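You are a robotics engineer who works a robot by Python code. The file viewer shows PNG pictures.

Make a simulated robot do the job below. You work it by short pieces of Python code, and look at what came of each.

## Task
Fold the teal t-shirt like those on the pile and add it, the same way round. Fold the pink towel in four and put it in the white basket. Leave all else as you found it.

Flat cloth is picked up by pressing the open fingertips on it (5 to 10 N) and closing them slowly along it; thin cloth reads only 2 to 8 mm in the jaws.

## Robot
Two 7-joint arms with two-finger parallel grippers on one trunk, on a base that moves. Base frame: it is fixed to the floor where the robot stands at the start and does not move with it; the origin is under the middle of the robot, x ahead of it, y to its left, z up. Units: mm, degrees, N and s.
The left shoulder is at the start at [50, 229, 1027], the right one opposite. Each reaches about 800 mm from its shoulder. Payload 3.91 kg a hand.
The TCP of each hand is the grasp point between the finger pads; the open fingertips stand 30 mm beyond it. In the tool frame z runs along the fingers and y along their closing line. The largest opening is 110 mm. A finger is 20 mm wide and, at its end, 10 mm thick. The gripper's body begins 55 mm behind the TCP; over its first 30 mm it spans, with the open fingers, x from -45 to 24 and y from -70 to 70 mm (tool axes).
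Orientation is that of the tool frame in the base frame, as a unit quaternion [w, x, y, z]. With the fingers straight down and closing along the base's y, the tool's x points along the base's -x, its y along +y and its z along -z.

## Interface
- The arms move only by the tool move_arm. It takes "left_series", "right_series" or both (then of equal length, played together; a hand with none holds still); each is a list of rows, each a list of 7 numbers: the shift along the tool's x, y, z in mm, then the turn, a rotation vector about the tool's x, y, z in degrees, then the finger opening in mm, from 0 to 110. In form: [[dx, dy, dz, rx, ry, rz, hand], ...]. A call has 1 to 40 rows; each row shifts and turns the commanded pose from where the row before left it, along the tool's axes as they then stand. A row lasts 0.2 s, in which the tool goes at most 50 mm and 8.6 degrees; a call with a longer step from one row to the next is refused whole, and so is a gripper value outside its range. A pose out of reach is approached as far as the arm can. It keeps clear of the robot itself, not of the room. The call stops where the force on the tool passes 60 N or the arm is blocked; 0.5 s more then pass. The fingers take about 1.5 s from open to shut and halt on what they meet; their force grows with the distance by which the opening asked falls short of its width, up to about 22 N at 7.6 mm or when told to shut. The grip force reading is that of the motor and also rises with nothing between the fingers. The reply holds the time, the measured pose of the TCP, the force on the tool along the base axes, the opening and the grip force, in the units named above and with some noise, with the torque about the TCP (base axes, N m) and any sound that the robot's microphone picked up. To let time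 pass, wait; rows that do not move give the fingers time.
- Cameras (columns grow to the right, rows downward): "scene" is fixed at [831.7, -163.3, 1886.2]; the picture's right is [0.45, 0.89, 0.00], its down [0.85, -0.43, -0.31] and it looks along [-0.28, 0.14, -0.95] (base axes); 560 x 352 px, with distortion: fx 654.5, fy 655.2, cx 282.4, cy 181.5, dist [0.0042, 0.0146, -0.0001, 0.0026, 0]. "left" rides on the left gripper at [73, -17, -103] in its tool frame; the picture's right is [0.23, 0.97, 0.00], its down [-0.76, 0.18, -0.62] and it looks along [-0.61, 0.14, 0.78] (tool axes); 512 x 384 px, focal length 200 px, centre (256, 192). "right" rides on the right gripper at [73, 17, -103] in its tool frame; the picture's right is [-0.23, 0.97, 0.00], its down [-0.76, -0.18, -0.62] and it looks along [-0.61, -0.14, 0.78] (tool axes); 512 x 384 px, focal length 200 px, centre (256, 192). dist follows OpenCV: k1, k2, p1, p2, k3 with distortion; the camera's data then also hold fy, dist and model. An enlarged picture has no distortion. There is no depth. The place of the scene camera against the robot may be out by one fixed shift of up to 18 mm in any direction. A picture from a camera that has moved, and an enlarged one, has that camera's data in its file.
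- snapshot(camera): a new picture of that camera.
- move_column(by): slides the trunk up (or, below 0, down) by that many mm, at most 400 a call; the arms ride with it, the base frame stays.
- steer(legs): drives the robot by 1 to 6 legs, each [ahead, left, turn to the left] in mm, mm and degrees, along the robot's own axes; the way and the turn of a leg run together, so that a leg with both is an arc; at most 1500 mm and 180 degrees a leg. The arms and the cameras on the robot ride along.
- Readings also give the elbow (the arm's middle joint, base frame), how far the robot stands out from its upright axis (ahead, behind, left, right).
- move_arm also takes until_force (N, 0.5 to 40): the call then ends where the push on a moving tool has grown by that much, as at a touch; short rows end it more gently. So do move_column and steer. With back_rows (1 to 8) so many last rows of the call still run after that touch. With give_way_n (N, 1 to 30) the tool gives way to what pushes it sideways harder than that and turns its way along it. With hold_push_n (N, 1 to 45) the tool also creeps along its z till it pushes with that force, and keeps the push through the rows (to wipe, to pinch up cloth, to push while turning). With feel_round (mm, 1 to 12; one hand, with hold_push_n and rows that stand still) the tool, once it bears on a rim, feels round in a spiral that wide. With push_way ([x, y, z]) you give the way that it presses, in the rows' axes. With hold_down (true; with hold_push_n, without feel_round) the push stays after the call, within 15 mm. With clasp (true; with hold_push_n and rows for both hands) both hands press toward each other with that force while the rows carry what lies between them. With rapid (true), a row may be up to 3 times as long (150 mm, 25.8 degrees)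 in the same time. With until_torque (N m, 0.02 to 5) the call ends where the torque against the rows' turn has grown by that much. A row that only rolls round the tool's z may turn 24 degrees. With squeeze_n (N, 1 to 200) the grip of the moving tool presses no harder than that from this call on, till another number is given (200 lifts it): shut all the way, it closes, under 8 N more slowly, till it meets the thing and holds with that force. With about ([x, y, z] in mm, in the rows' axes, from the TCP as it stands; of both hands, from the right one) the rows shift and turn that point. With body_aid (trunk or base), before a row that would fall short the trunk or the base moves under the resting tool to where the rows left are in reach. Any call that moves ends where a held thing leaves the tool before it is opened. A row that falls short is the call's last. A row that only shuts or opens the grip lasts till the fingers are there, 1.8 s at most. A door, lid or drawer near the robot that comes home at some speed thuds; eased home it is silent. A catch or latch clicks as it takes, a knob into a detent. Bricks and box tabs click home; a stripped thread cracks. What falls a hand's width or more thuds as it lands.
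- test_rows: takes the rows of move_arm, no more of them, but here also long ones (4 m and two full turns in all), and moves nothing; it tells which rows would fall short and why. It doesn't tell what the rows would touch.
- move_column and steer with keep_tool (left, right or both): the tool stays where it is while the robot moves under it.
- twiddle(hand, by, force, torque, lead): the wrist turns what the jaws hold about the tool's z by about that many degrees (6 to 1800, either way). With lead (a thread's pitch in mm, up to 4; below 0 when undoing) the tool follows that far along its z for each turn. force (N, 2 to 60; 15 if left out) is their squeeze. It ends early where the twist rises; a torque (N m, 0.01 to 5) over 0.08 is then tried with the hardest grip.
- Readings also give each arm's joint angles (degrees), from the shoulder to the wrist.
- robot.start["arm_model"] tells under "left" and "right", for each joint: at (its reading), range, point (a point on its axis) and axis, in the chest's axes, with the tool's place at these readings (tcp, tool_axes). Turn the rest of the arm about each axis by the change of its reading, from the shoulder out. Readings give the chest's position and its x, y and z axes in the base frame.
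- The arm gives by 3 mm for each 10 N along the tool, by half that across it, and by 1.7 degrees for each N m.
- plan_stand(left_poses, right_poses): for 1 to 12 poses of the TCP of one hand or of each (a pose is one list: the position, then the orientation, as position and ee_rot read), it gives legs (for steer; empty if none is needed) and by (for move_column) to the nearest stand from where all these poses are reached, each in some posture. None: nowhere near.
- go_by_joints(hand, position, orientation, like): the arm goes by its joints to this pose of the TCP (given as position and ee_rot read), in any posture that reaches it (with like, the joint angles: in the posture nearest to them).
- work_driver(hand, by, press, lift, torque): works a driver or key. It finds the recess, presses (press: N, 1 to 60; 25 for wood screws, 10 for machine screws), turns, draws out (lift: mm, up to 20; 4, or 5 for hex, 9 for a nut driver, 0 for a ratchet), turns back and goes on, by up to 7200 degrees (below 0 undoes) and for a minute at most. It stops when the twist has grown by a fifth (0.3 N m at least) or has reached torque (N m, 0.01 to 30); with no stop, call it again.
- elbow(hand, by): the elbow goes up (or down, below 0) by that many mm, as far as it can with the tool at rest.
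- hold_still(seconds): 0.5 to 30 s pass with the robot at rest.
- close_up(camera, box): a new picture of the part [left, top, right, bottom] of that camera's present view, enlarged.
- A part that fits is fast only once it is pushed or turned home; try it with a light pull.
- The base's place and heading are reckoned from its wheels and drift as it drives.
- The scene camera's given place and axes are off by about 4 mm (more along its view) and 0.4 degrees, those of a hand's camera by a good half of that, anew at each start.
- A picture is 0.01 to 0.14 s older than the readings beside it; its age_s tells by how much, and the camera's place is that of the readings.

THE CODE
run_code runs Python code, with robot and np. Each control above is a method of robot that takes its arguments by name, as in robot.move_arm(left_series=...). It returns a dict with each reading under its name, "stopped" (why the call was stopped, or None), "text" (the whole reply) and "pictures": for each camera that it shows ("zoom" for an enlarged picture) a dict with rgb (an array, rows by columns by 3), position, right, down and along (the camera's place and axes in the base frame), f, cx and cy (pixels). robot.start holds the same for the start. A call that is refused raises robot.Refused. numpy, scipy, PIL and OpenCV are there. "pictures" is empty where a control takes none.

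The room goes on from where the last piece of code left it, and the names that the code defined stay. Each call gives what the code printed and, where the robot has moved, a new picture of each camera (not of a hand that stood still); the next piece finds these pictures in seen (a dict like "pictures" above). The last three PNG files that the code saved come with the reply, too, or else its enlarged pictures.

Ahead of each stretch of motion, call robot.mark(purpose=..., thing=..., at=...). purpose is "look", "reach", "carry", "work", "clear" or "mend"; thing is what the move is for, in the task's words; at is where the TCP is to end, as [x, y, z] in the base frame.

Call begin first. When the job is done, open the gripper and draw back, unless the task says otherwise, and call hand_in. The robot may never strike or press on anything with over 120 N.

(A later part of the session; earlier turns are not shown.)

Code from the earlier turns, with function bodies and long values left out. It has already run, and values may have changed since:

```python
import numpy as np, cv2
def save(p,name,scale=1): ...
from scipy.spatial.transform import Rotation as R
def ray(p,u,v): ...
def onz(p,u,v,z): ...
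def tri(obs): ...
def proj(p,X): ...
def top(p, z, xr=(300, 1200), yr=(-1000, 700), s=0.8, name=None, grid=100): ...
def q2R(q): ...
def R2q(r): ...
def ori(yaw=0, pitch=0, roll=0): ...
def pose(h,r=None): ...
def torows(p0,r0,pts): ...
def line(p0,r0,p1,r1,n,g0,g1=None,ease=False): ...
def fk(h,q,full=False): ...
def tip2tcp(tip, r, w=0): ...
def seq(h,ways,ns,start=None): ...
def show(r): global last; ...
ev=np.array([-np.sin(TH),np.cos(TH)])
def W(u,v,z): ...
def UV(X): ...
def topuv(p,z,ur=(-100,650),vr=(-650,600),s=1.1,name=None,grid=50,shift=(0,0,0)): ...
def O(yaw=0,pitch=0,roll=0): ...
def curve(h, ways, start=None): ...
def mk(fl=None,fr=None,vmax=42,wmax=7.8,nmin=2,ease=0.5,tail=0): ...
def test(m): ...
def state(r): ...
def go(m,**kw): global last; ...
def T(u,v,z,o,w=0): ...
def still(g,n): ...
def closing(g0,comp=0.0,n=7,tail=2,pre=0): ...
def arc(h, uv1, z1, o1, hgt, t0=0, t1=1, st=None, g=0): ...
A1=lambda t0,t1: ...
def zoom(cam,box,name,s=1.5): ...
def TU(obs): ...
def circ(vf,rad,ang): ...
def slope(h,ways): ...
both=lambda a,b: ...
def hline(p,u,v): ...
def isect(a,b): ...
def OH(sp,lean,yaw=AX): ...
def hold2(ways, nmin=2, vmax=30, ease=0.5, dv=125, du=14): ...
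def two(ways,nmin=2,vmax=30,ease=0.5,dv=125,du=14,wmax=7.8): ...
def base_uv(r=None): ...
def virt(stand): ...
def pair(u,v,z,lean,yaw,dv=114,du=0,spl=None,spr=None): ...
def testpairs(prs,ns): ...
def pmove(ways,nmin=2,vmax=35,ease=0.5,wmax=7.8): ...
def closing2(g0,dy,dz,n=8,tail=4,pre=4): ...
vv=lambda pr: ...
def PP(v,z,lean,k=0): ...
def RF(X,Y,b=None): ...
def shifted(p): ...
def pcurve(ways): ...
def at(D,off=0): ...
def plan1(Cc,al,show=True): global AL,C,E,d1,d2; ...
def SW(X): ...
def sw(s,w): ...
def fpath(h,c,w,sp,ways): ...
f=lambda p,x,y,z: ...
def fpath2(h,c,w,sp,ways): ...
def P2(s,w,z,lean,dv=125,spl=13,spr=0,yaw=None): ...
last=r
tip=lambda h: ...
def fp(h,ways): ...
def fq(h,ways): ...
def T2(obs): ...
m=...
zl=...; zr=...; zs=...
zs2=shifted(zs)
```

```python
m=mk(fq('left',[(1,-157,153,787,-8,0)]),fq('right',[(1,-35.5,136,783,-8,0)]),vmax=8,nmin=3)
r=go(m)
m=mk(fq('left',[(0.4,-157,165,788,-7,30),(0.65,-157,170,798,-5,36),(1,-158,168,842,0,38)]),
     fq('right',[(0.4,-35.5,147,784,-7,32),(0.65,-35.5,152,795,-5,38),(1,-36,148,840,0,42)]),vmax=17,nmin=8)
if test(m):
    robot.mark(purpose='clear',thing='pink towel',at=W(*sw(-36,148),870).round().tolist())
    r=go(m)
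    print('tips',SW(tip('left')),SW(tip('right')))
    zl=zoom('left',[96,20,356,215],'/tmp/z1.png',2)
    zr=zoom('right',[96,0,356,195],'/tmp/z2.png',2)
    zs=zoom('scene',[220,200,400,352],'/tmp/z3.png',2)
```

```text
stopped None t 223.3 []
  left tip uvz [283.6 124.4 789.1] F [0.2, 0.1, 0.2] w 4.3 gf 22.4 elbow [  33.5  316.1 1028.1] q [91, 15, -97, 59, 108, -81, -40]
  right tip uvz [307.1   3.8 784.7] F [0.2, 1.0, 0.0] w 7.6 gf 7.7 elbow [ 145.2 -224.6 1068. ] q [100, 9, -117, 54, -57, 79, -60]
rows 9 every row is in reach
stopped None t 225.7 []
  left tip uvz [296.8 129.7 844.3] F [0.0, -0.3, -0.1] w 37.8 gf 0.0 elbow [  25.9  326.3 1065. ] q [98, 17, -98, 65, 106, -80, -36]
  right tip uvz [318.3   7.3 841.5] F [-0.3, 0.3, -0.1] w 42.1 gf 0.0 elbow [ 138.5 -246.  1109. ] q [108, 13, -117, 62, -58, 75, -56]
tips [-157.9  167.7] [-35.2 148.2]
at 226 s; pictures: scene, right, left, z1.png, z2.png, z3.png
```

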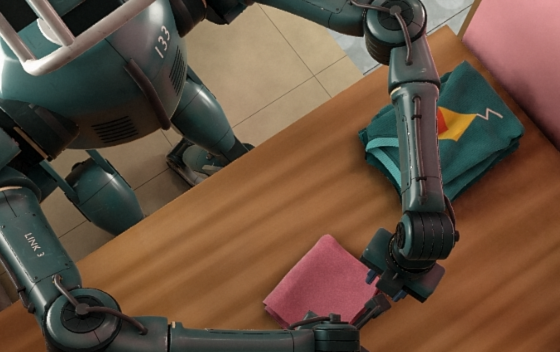

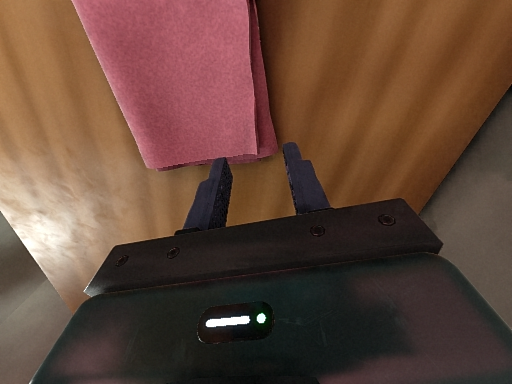

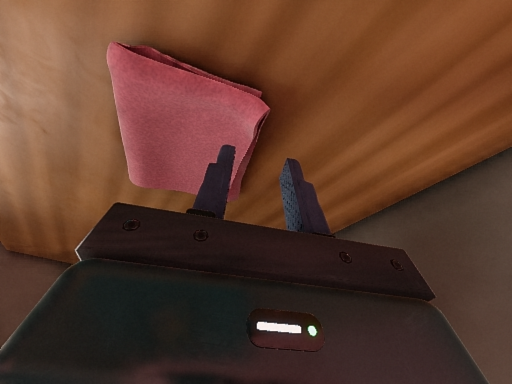

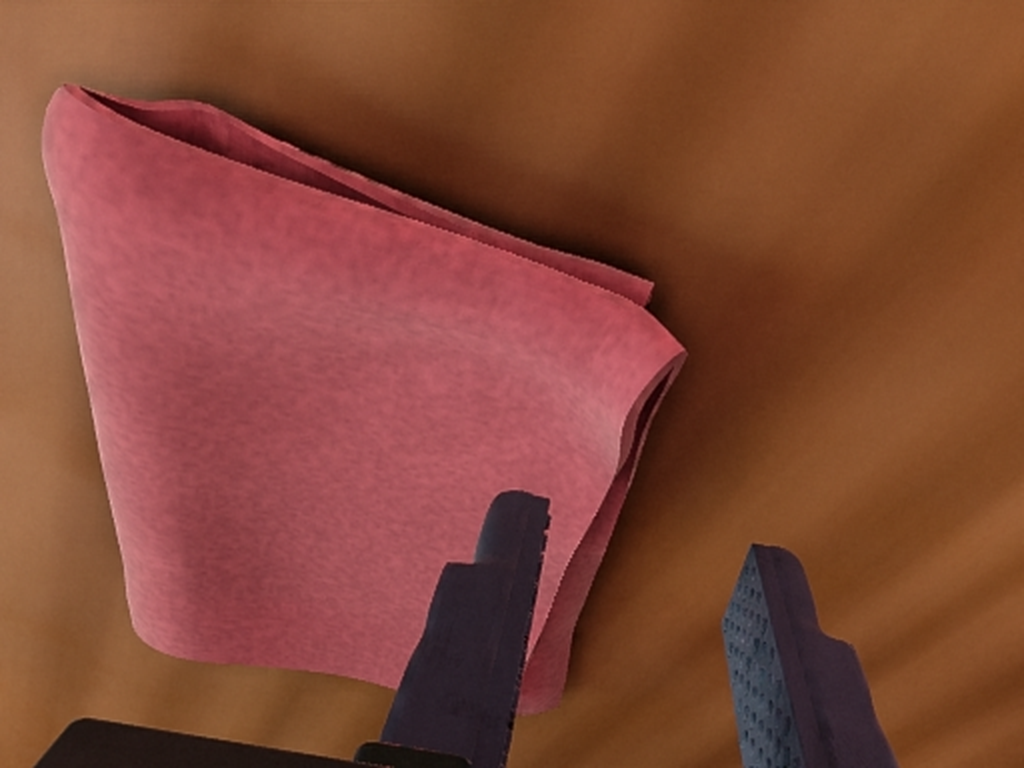

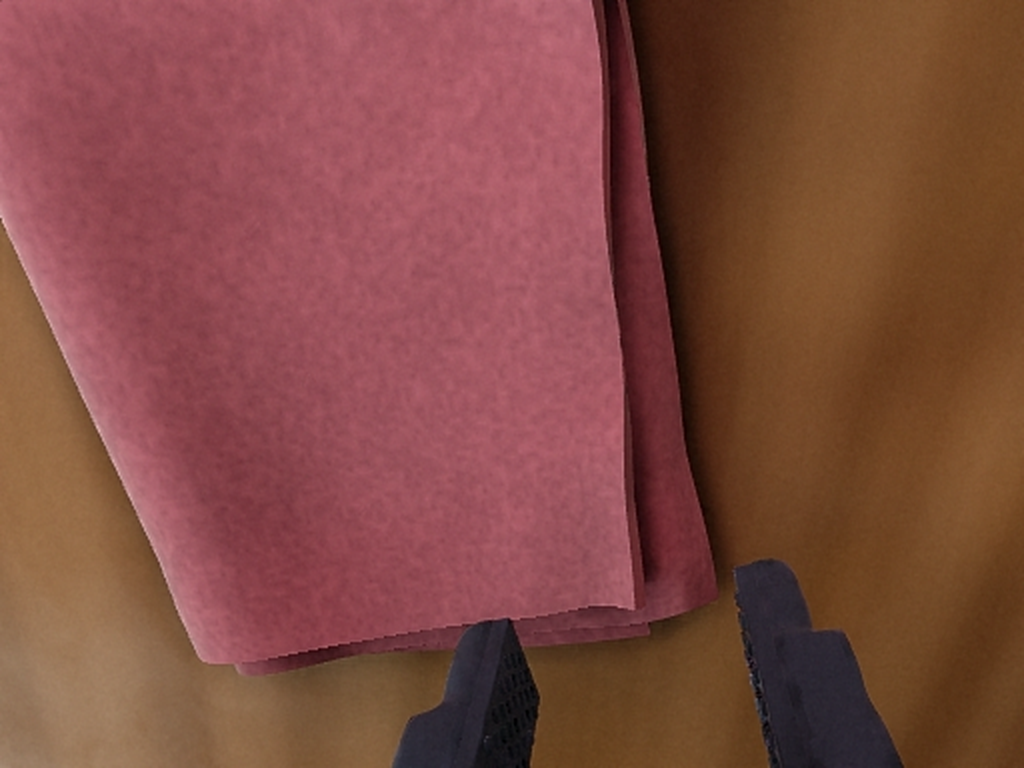

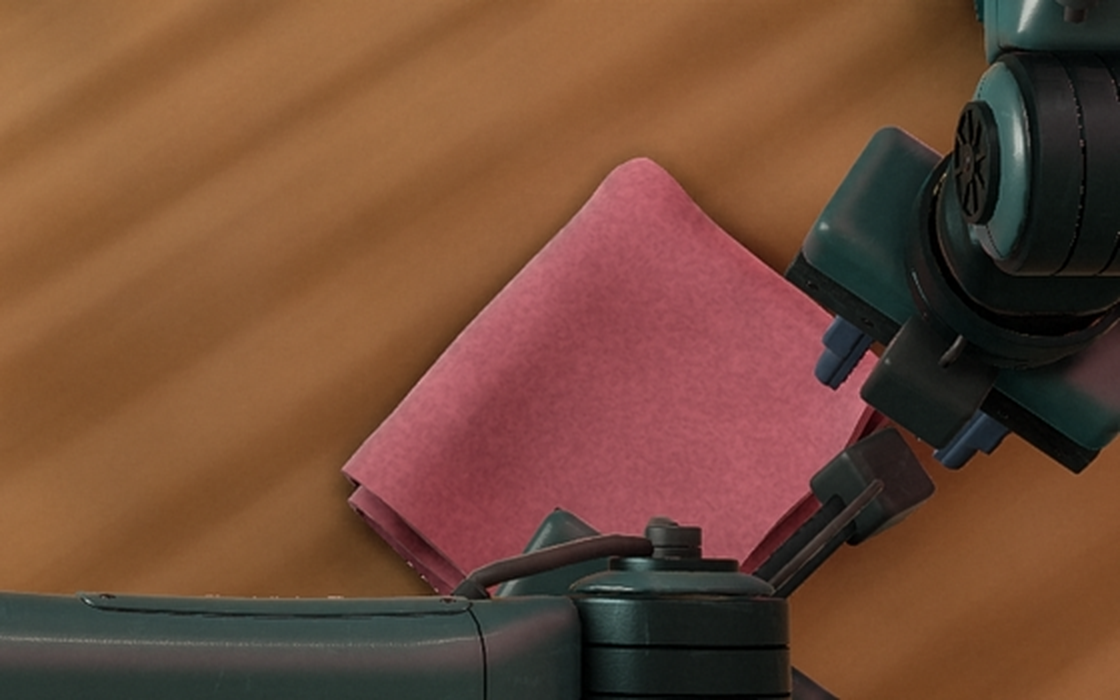

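```python
YT=12.0
oG=OH(0,12,YT); oM=OH(-3,5,16)
oLr=OH(8,8,10)
fl=curve('left',[(0.45,T(262,185,905,OH(10,3,15)),OH(10,3,15),45),(1,T(170,265,960,oLr),oLr,60)])
fr=curve('right',[(0.5,T(*sw(-66,85),838,oM),oM,38),(1,T(*sw(-96,36),800,oG),oG,36)])
m=mk(fl,fr,vmax=42,nmin=6)
if test(m):
    robot.mark(purpose='reach',thing='pink towel',at=W(*sw(-96,34),800).round().tolist())
    r=go(m)
    print('tips',SW(tip('left')),SW(tip('right')))
    zr=zoom('right',[166,10,446,220],'/tmp/z2.png',2)
    zs=zoom('scene',[220,200,400,352],'/tmp/z3.png',2)
```

```text
rows 7 every row is in reach
stopped None t 227.6 []
  left tip uvz [169.7 264.7 960. ] F [-0.2, -0.3, -0.1] w 59.8 gf 0.0 elbow [-108.3  457.7 1108.9] q [114, 51, -94, 100, 107, -90, -42]
  right tip uvz [192.4  28.7 799.5] F [-0.1, 0.1, 0.2] w 36.4 gf 0.0 elbow [ 112.3 -234.2 1173. ] q [121, 9, -127, 102, -76, 54, -8]
tips [-326.9   91.5] [-96.4  36.1]
at 228 s; pictures: scene, right, left, z2.png, z3.png
```

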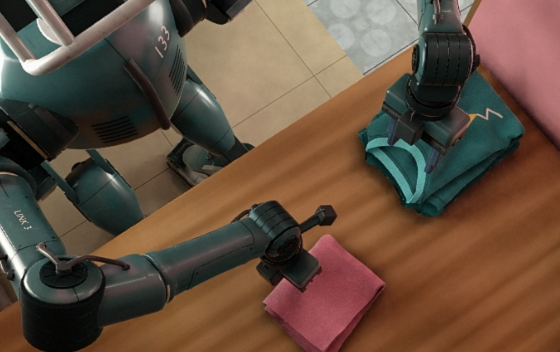

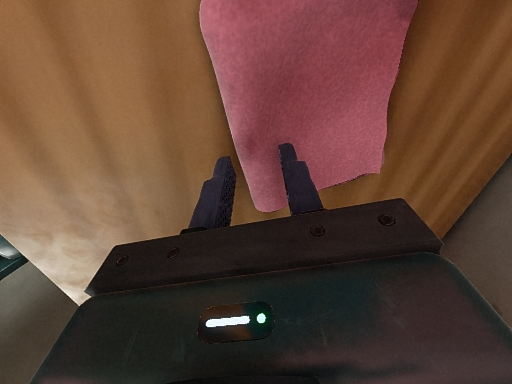

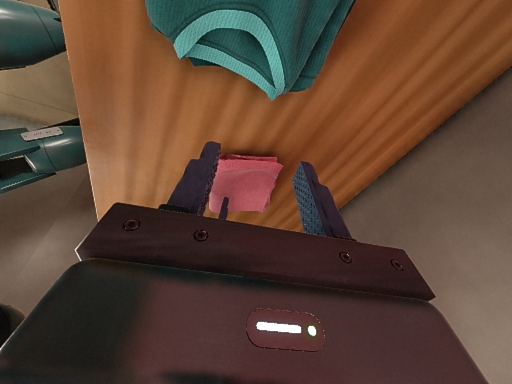

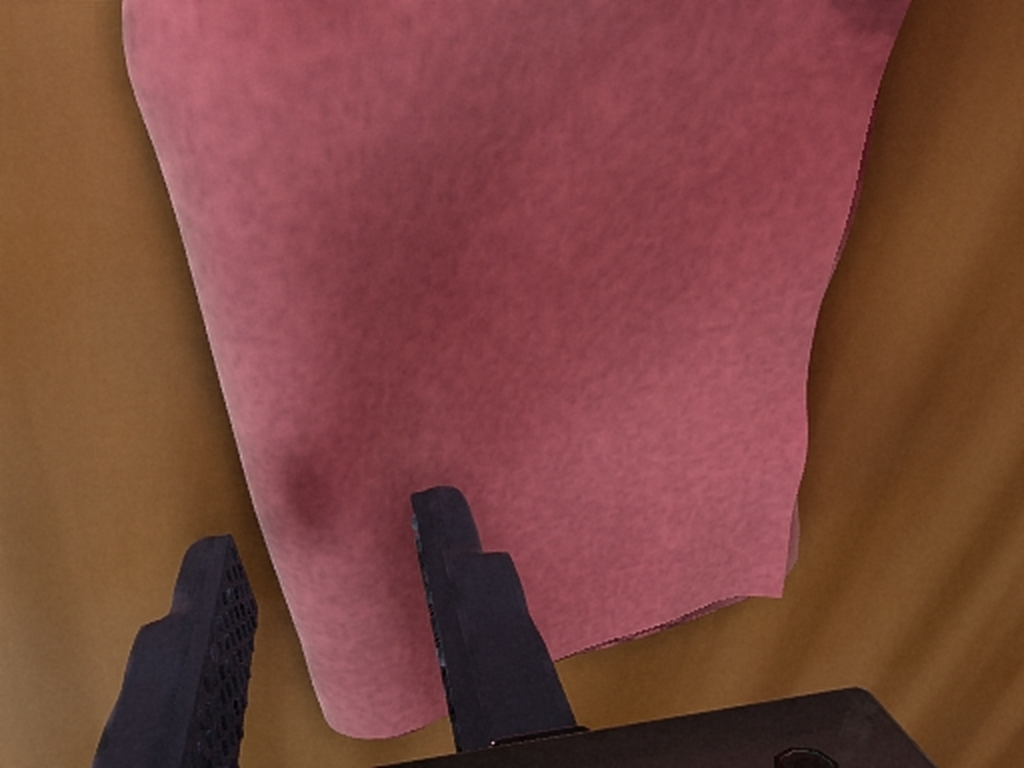

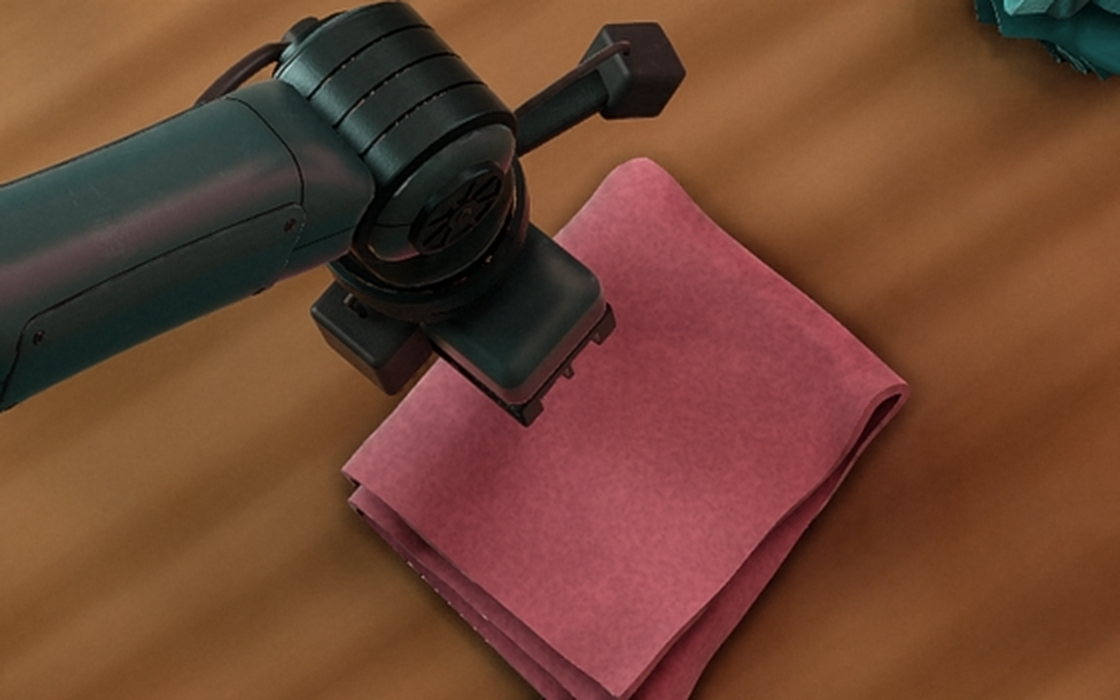

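```python
for z in (772,780):
    print(z,[f(zr,x/2,y/2,z) for x,y in [(130,80),(175,220),(215,365),(245,480),(290,620),(328,725)]],'side',f(zr,600/2,647/2,z),f(zr,783/2,597/2,z+5))
zs2=shifted(zs)
print('S',[f(zs2,x/2,y/2,778) for x,y in [(343,468),(640,158),(910,388),(620,697)]])
seq=[(T(215,20,930,OH(0,20,10)),OH(0,20,10)),(T(380,-220,985,OH(0,35,5)),OH(0,35,5)),(T(470,-440,940,OH(0,40,0)),OH(0,40,0)),(T(420,-445,850,OH(0,35,0)),OH(0,35,0)),(T(365,-445,782,OH(0,20,0)),OH(0,20,0))]
p,o=pose('right');p0,o0=p,o;pts=[]
for q,rr in seq: pts+=line(p,o,q,rr,5,20);p,o=q,rr
print(robot.test_rows(right_series=torows(p0,o0,pts))['text'][:600])
```

```text
772 [[-178.5, 35.8], [-157.7, 33.4], [-131.8, 29.1], [-106.6, 24.5], [-66.9, 19.5], [-28.1, 15.8]] side [-14.6, 99.3] [-9.4, 153.3]
780 [[-178.1, 35.8], [-158.3, 33.5], [-133.7, 29.4], [-109.7, 25.0], [-72.1, 20.2], [-35.2, 16.7]] side [-22.3, 96.1] [-17.7, 147.2]
S [[-23.4, 22.7], [-181.5, 48.7], [-165.0, 178.1], [-12.7, 150.5]]
every row is in reach
at 228 s; pictures: scene
```

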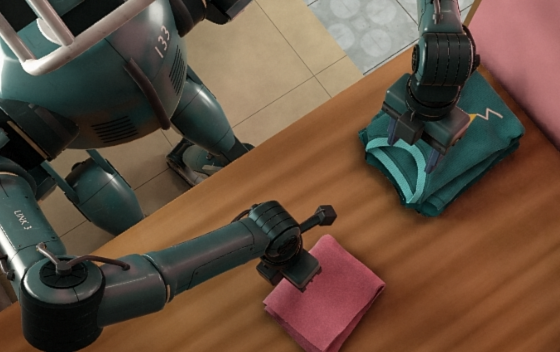

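```python
m=mk(None,curve('right',[(1,T(*sw(-102,37.5),778,oG),oG,36)]),vmax=12,nmin=2)
r=go(m)
r=go(dict(right_series=closing2(36,9,1.0,n=8,tail=3,pre=5)),hold_push_n=5,squeeze_n=20)
print('tips',SW(tip('right')))
zr=zoom('right',[166,50,366,200],'/tmp/z2.png',2)
zs=zoom('scene',[220,200,400,352],'/tmp/z3.png',2)
```

```text
stopped None t 228.3 []
  left tip uvz [169.7 264.9 959.6] F [0.0, -0.2, -0.1] w 59.8 gf 0.0 elbow [-108.3  457.7 1108.9] q [113, 51, -94, 100, 107, -90, -42]
  right tip uvz [192.1  34.2 778.7] F [-0.3, -0.3, 0.6] w 36.0 gf 0.2 elbow [ 116.4 -220.8 1162.2] q [118, 7, -128, 101, -78, 52, -6]
stopped None t 231.7 []
  left tip uvz [169.3 264.8 959.8] F [0.0, -0.2, -0.3] w 59.8 gf 0.1 elbow [-108.3  457.7 1108.9] q [113, 51, -94, 100, 107, -90, -42]
  right tip uvz [200.5  37.  776.6] F [-1.6, -0.2, 5.7] w 10.1 gf 21.8 elbow [ 119.3 -221.2 1157.1] q [117, 7, -128, 100, -79, 52, -7]
tips [-101.6   46.5]
at 232 s; pictures: scene, right, z2.png, z3.png
```

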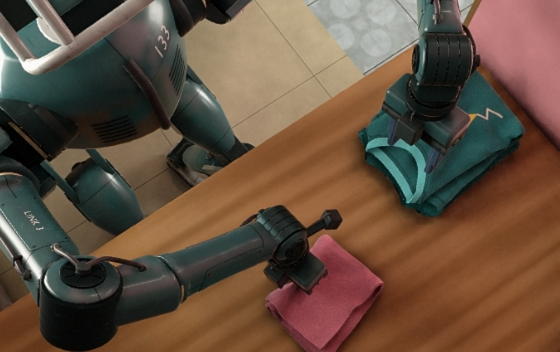

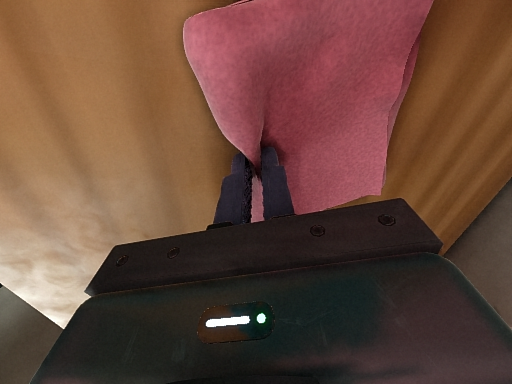

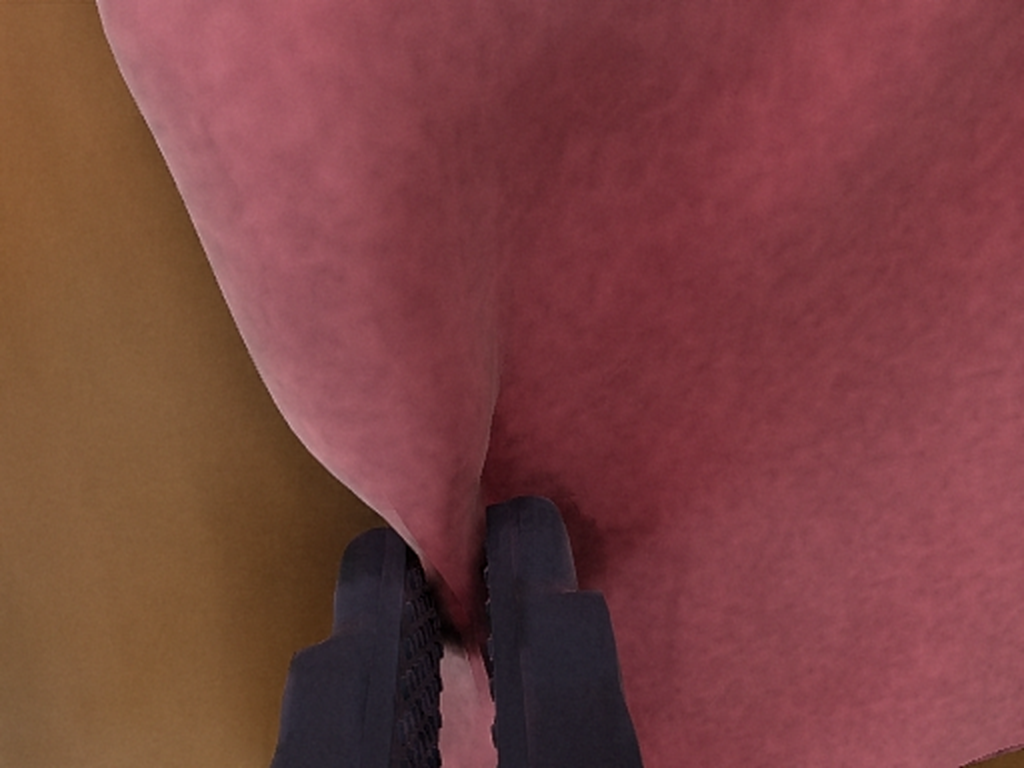

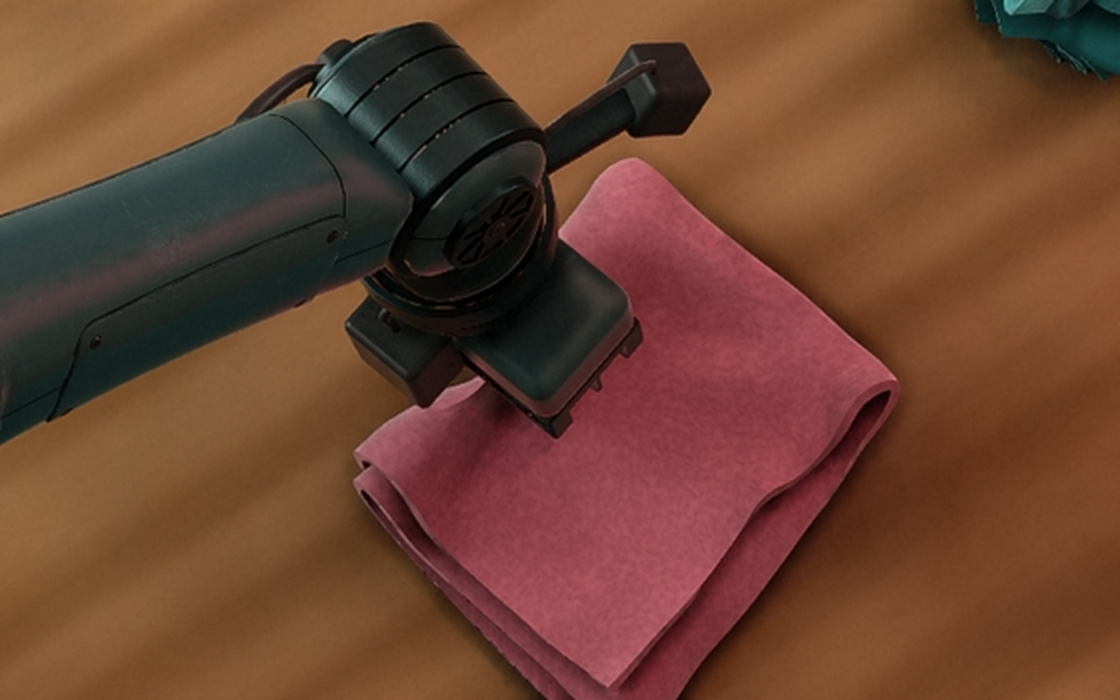

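```python
o1=OH(0,14,YT); o2=OH(0,22,10)
m=mk(None,curve('right',[(0.3,T(222,40,825,o1),o1,0),(0.7,T(262,30,900,OH(0,18,11)),OH(0,18,11),0),(1,T(285,-15,945,o2),o2,0)]),vmax=26,nmin=9)
if test(m):
    robot.mark(purpose='carry',thing='pink towel',at=W(355,-445,805).round().tolist())
    r=go(m)
    zr=zoom('right',[136,20,376,200],'/tmp/z1.png',2)
    zl=zoom('left',[190,130,330,235],'/tmp/z2.png',2)
    zs=zoom('scene',[220,200,400,352],'/tmp/z3.png',2)
```

```text
rows 11 every row is in reach
stopped None t 234.5 []
  left tip uvz [169.7 264.9 959.6] F [-0.4, -0.2, -0.2] w 59.8 gf 0.0 elbow [-108.   457.9 1108.1] q [114, 51, -94, 100, 107, -90, -42]
  right tip uvz [286.2 -15.4 943. ] F [0.0, 0.1, 0.0] w 8.6 gf 18.3 elbow [  84.1 -296.1 1212. ] q [131, 20, -123, 93, -72, 65, -24]
at 235 s; pictures: scene, right, z1.png, z2.png, z3.png
```

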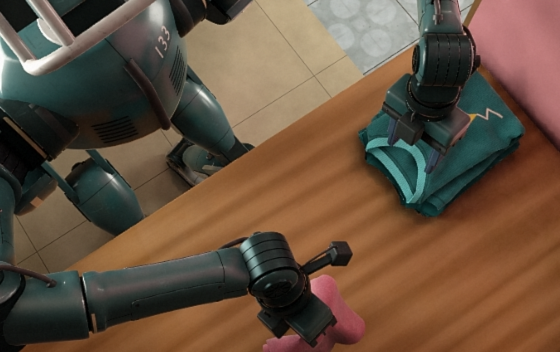

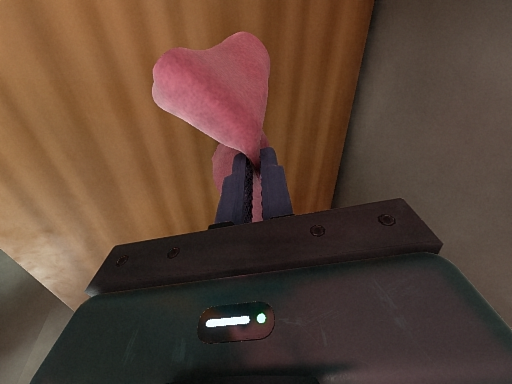

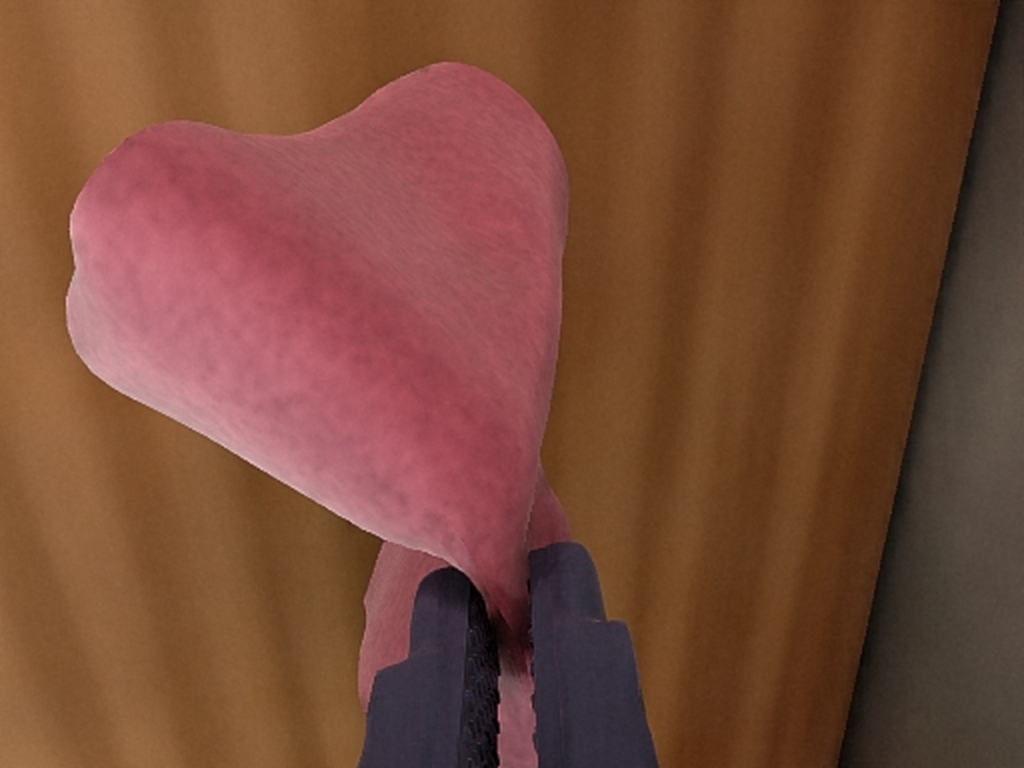

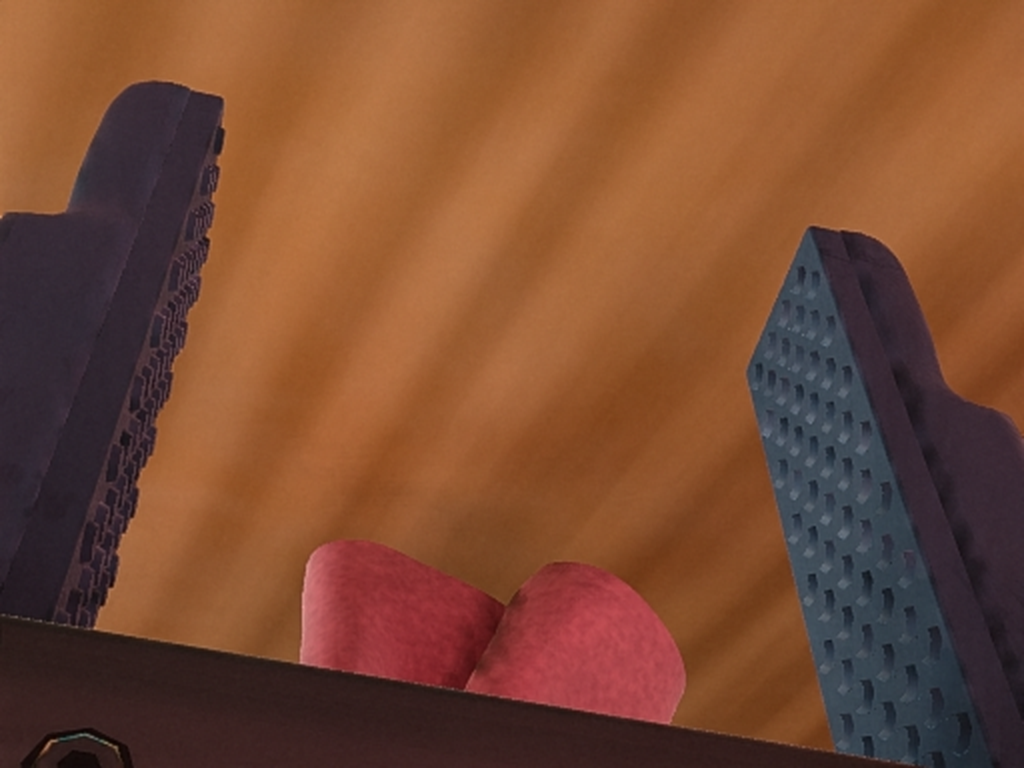

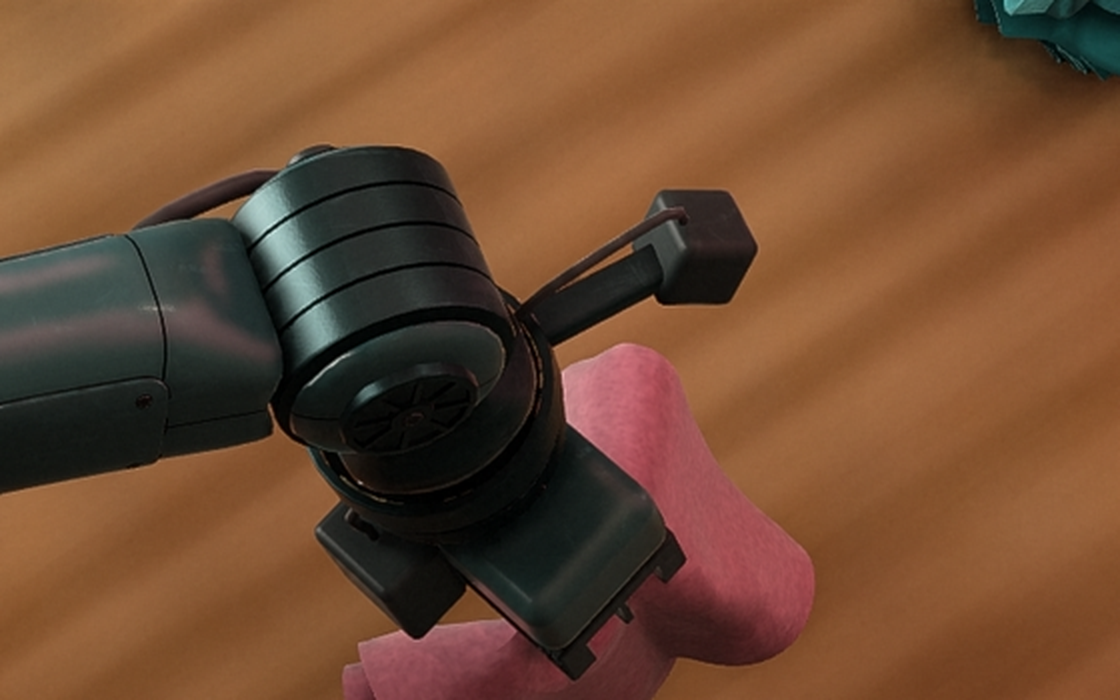

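```python
o3=OH(0,36,3)
m=mk(None,curve('right',[(0.5,T(345,-170,972,OH(0,29,7)),OH(0,29,7),0),(1,T(415,-345,978,o3),o3,0)]),vmax=40,nmin=9)
if test(m):
    r=go(m)
    R1=seen['right'] if False else robot.snapshot(camera='right')['pictures']['right']
    save(R1,'/tmp/z1.png',2)
    topuv(R1,818,(200,620),(-640,-220),2,'/tmp/z2.png')
    zl=zoom('left',[190,130,400,290],'/tmp/z3.png',2)
```

```text
rows 12 every row is in reach
stopped None t 240.5 []
  left tip uvz [169.7 264.9 959.6] F [0.0, 0.0, 0.1] w 59.8 gf 0.1 elbow [-108.2  457.6 1109.1] q [113, 51, -94, 100, 107, -90, -42]
  right tip uvz [ 415.1 -343.9  979.9] F [0.0, -0.4, 0.5] w 8.6 gf 17.9 elbow [  20.3 -489.2 1120.1] q [129, 62, -120, 86, -92, 64, -59]
at 241 s; pictures: scene, right, z1.png, z2.png, z3.png
```

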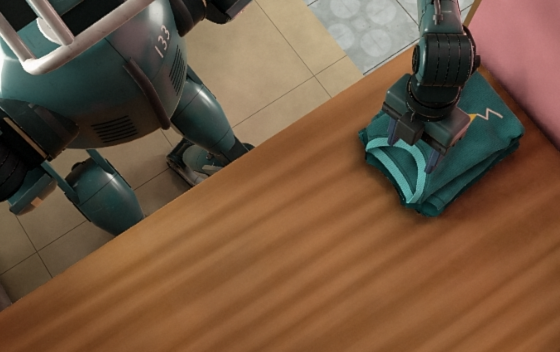

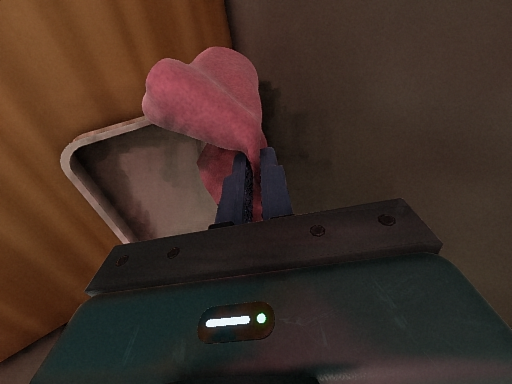

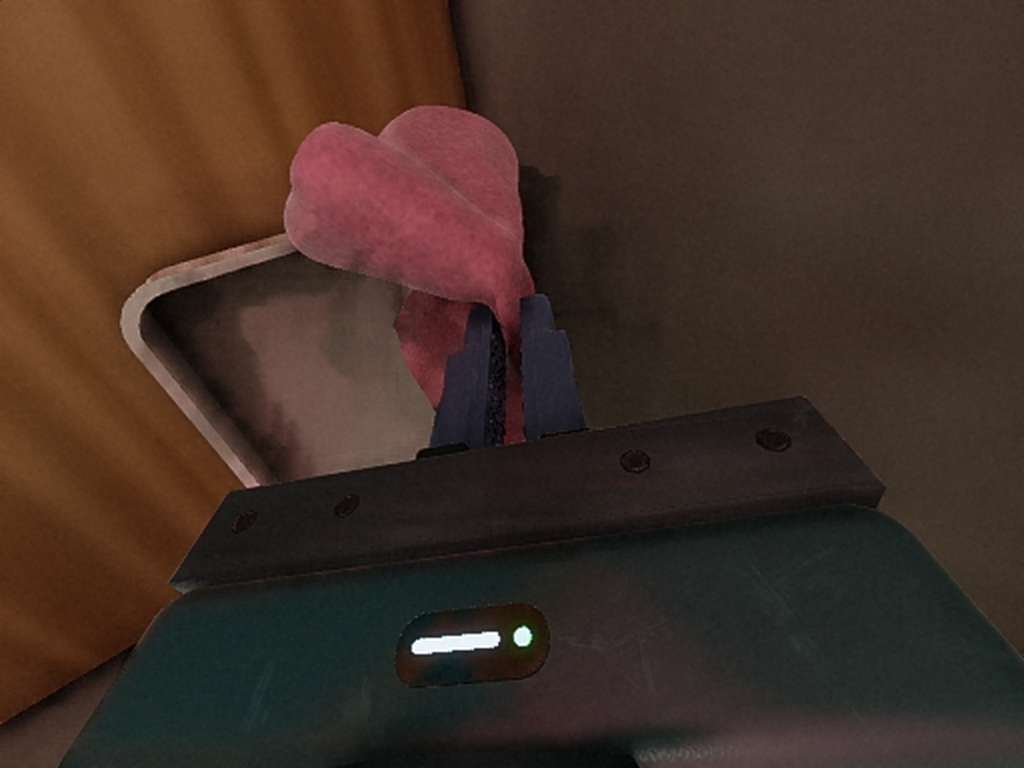

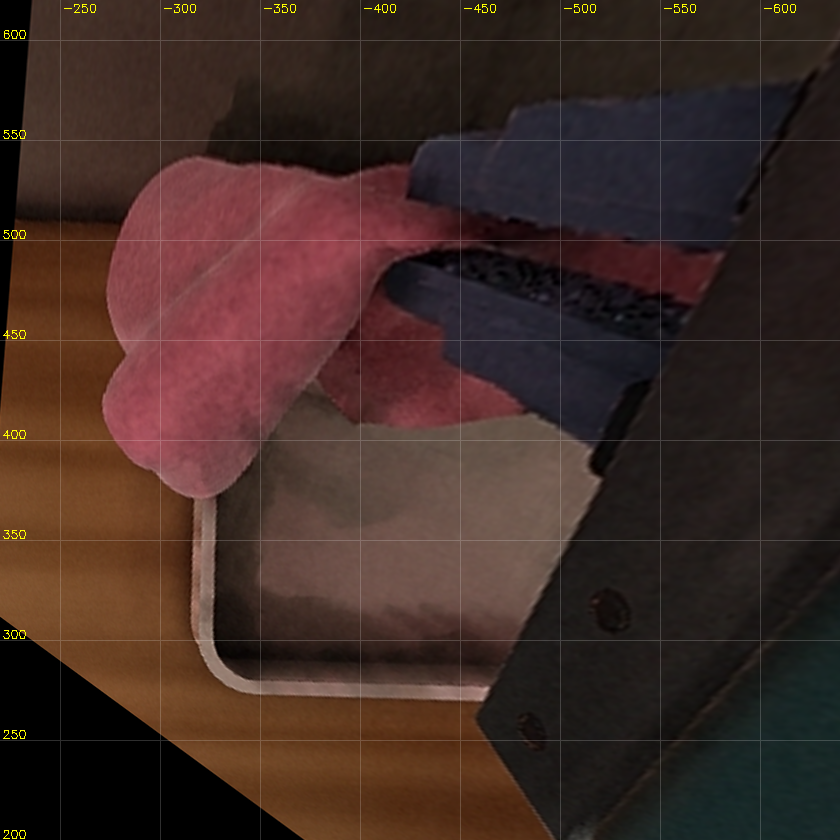

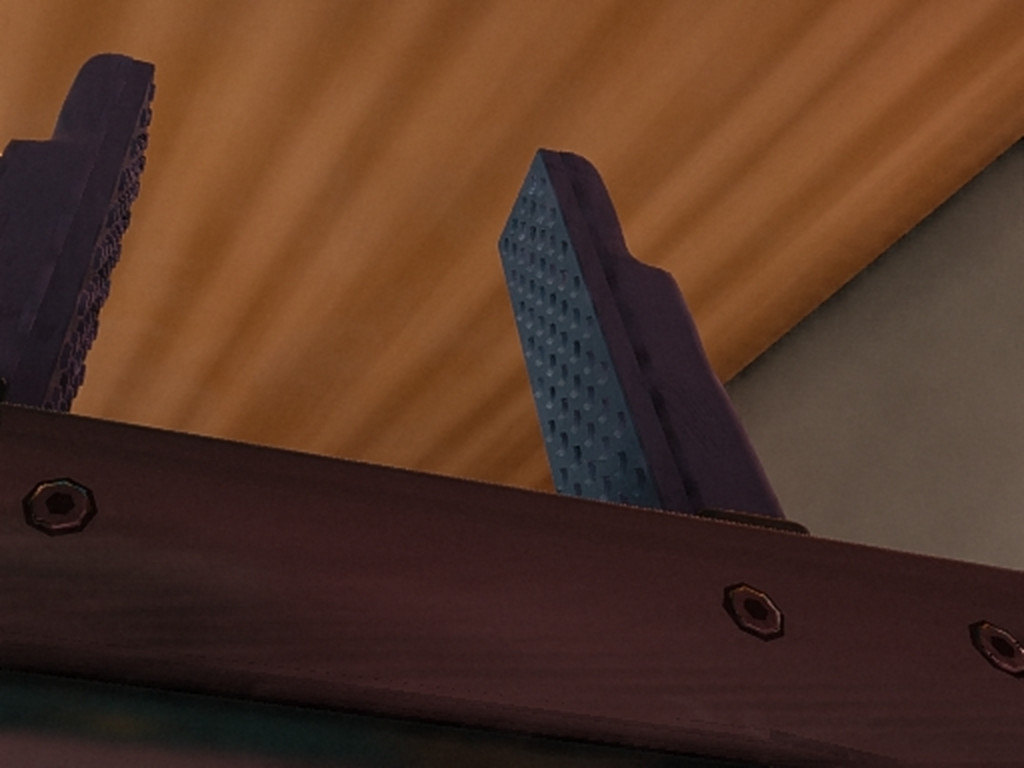

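```python
print([l for l in last['text'].split('\n') if 'stands' in l], base_uv())
print('wall/table line',[UV(onz(R1,x/2,y/2,762)).tolist() for x,y in [(2,720),(60,686),(128,648)]])
print('back wall line',[UV(onz(R1,x/2,y/2,762)).tolist() for x,y in [(448,5),(468,100)]])
for z in (815,822): print('rim',z,[UV(onz(R1,x/2,y/2,z)).tolist() for x,y in [(290,252),(200,280),(152,298),(141,320),(150,345),(210,420),(268,484)]])
am=robot.start['arm_model']['right']
def fk(q,r=None):
    r=r or last
    keys=[k for k in r if 'chest' in k]; 
    pts=np.array(am['point'],float); ax=np.array(am['axis'],float); tcp=np.array(am['tcp'],float)
    Rm=np.eye(3); t=np.zeros(3); out=[]
    for i in range(7):
        out.append(Rm@pts[i]+t)
        Ri=R.from_rotvec(np.radians(q[i]-am['at'][i])*ax[i]/np.linalg.norm(ax[i])).as_matrix()
        t=Rm@(pts[i]-Ri@pts[i])+t; Rm=Rm@Ri
    return np.array(out),Rm@tcp+t
print({k:last[k] for k in last if 'chest' in k})
print(fk(last['right_joint angles']))
```

```text
['stands out: [610.0, 300.0, 520.0, 560.0]'] [-257.9  -39.9   11.4]
wall/table line [[35.5, -578.7, 762.0], [70.0, -580.3, 762.0], [113.6, -584.2, 762.0]]
back wall line [[543.7, -220.9, 762.0], [543.9, -276.7, 762.0]]
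rim 815 [[368.5, -328.6, 815.0], [319.4, -327.2, 815.0], [295.5, -327.9, 815.0], [285.0, -336.4, 815.0], [280.6, -350.0, 815.0], [279.0, -405.5, 815.0], [280.5, -470.2, 815.0]]
rim 822 [[367.9, -327.2, 822.0], [320.1, -325.9, 822.0], [296.8, -326.6, 822.0], [286.5, -334.8, 822.0], [282.2, -348.2, 822.0], [280.7, -402.2, 822.0], [282.1, -465.3, 822.0]]
{'chest position': [249.5, -206.3, 1027.1], 'chest axes': [[0.9305, 0.3664, -0.0001], [-0.3664, 0.9305, 0.0], [0.0001, 0.0001, 1.0]]}
(array([[  50.        , -164.6       ,    0.        ],
       [  50.        , -229.        ,    0.        ],
       [  83.76879779, -311.27722531,   27.24695378],
       [ 180.76132456, -495.19024423,   92.44259185],
       [ 276.51213247, -481.16331848,  108.2184639 ],
       [ 467.42549595, -412.61293266,  129.66193024],
       [ 499.68527483, -417.4612006 ,   85.37817515]]), array([ 578.93699409, -429.43611539,  -23.2616721 ]))
at 241 s; pictures: none, as the robot has not moved
```

```python
def fk2(q):
    pts=np.array(am['point'],float); ax=np.array(am['axis'],float); tcp=np.array(am['tcp'],float)
    Rm=np.eye(3); t=np.zeros(3); P=[];A=[]
    for i in range(7):
        a=ax[i]/np.linalg.norm(ax[i]); P.append(Rm@pts[i]+t); A.append(Rm@a)
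        Ri=R.from_rotvec(np.radians(q[i]-am['at'][i])*a).as_matrix()
        t=Rm@(pts[i]-Ri@pts[i])+t; Rm=Rm@Ri
    Cx=np.array(last['chest axes']).T; c=np.array(last['chest position'])
    return np.array(P)@Cx.T+c, np.array(A)@Cx.T, Cx@(Rm@tcp+t)+c, Cx@Rm
q0=np.array(last['right_joint angles'],float); P,A,tc,Rm0=fk2(q0); p0,o0=pose('right')
Roff=Rm0.T@o0.as_matrix(); poff=p0-tc; print('model err',poff.round(1),'elbow',UV(P[3]))
def ik(q,p,o,dz=0):
    for it in range(40):
        P,A,tc,Rm=fk2(q); e=np.r_[(p-poff-tc)/200,R.from_matrix(o.as_matrix()@(Rm@Roff).T).as_rotvec()]
        J=np.vstack([np.cross(A,tc-P).T/200,A.T]); dq=np.linalg.pinv(J)@e
        if dz:
            n=np.linalg.svd(J)[2][-1]; Je=np.array([np.cross(A[i],P[3]-P[i])[2] if i<3 else 0 for i in range(7)])
            dq=dq+n*np.clip((dz-P[3][2])/(Je@n),-0.1,0.1)
        q=q+np.degrees(dq)
    return q
def BO(l): return OH(0,l,0)
WAY=[(0.4,T(432,-432,945,BO(30)),BO(30),0),(0.6,T(402,-442,893,BO(27)),BO(27),0),(0.8,T(368,-443,842,BO(20)),BO(20),0),(1,T(342,-443,796,BO(13)),BO(13),0)]
fn=curve('right',WAY)
for up in (0,60,100):
    q=ik(q0.copy(),p0,o0,dz=1120+up) if up else q0.copy(); out=[]
    for t in np.linspace(0,1,21):
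        p,o,_=fn(t); q=ik(q,p,o); out.append(UV(fk2(q)[0][3]))
    print(up,np.array(out)[::4].round().tolist(),q.round())
```

```text
model err [-0.3  0.2  0.2] elbow [  20.6 -488.8 1119.5]
0 [[21.0, -489.0, 1120.0], [27.0, -486.0, 1114.0], [28.0, -488.0, 1106.0], [9.0, -507.0, 1087.0], [2.0, -514.0, 1075.0], [6.0, -513.0, 1067.0]] [ 116.   71. -128.   80.  -84.   66.  -71.]
60 [[8.0, -465.0, 1180.0], [20.0, -467.0, 1164.0], [24.0, -470.0, 1151.0], [9.0, -490.0, 1135.0], [7.0, -497.0, 1124.0], [16.0, -495.0, 1114.0]] [ 132.   62. -155.   80.  -70.   56.  -74.]
100 [[3.0, -434.0, 1220.0], [18.0, -446.0, 1194.0], [25.0, -452.0, 1178.0], [14.0, -469.0, 1168.0], [15.0, -474.0, 1158.0], [26.0, -472.0, 1146.0]] [ 137.   55. -169.   80.  -58.   48.  -79.]
at 241 s; pictures: none, as the robot has not moved
```

```python
def simp(WAY,shift=0,up=0):
    fn=curve('right',WAY); off=np.r_[-shift*ev,0]
    q=q0.copy()
    for k in np.linspace(0,1,5): q=ik(q,p0+off*k,o0)
    if up: q=ik(q,p0+off,o0,dz=fk2(q)[0][3][2]+up)
    out=[];Q=[]
    for t in np.linspace(0,1,21):
        p,o,_=fn(t); q=ik(q,p+off,o); out.append(UV(fk2(q)[0][3]-off)); Q.append(q)
    out=np.array(out);Q=np.array(Q)
    print('shift',shift,'up',up,'elbow v',out[::4,1].round().tolist(),'min',out[:,1].min(),'j3 min',Q[:,2].min().round(),'j4 min',Q[:,3].min().round())
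def mkway(sp,v):
    return [(t,T(u,vv,z,OH(s_,l,0)),OH(s_,l,0),0) for t,u,vv,z,l,s_ in [(0.4,432,v+10,945,30,sp*0.8),(0.6,402,v+1,893,27,sp),(0.8,368,v,842,20,sp),(1,342,v,796,13,sp)]]
simp(mkway(0,-443),0);simp(mkway(0,-443),50);simp(mkway(8,-438),0);simp(mkway(12,-438),0);simp(mkway(8,-438),0,30);simp(mkway(6,-440),50)
```

```text
shift 0 up 0 elbow v [-489.0, -486.0, -488.0, -507.0, -514.0, -513.0] min -514.7 j3 min -128.0 j4 min 69.0
shift 50 up 0 elbow v [-453.0, -445.0, -443.0, -463.0, -470.0, -469.0] min -470.5 j3 min -127.0 j4 min 61.0
shift 0 up 0 elbow v [-489.0, -482.0, -481.0, -499.0, -506.0, -504.0] min -506.1 j3 min -131.0 j4 min 72.0
shift 0 up 0 elbow v [-489.0, -480.0, -477.0, -494.0, -501.0, -499.0] min -500.9 j3 min -132.0 j4 min 73.0
shift 0 up 30 elbow v [-480.0, -473.0, -471.0, -489.0, -496.0, -494.0] min -495.9 j3 min -146.0 j4 min 72.0
shift 50 up 0 elbow v [-453.0, -443.0, -441.0, -460.0, -467.0, -466.0] min -467.3 j3 min -130.0 j4 min 65.0
at 241 s; pictures: none, as the robot has not moved
```

```python
robot.mark(purpose='carry',thing='pink towel',at=W(335,-443,815).round().tolist())
r=robot.steer(legs=[[10,49,0]],keep_tool='both'); last=r; state(r); print(base_uv())
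m=mk(None,curve('right',[(0.55,T(424,-405,968,BO(32)),BO(32),0),(1,T(428,-440,935,BO(28)),BO(28),0)]),vmax=25,nmin=5)
if test(m):
    r=go(m)
    R2=robot.snapshot(camera='right')['pictures']['right']
    save(R2,'/tmp/z1.png',2)
    topuv(R2,818,(200,620),(-640,-220),2,'/tmp/z2.png')
```

```text
stopped None t 243.3 []
  left tip uvz [169.1 264.3 959.9] F [-0.4, -0.4, -0.4] w 59.8 gf 0.0 elbow [ -85.3  489.4 1115.9] q [113, 46, -92, 102, 107, -88, -34]
  right tip uvz [ 416.3 -345.   979.6] F [-0.4, -0.3, 0.2] w 8.6 gf 18.0 elbow [   8.2 -454.3 1106.1] q [129, 67, -119, 82, -90, 65, -67]
[-253.8   10.5   11.7]
rows 5 every row is in reach
stopped None t 244.8 []
  left tip uvz [169.2 264.7 960. ] F [-0.3, -0.4, 0.1] w 59.8 gf 0.0 elbow [ -85.3  489.4 1115.9] q [113, 46, -92, 102, 107, -88, -34]
  right tip uvz [ 428.1 -440.2  935.3] F [-0.4, -0.1, 0.1] w 8.3 gf 18.2 elbow [  26.1 -445.2 1094.1] q [120, 65, -118, 60, -81, 68, -85]
at 245 s; pictures: scene, right, z1.png, z2.png
```

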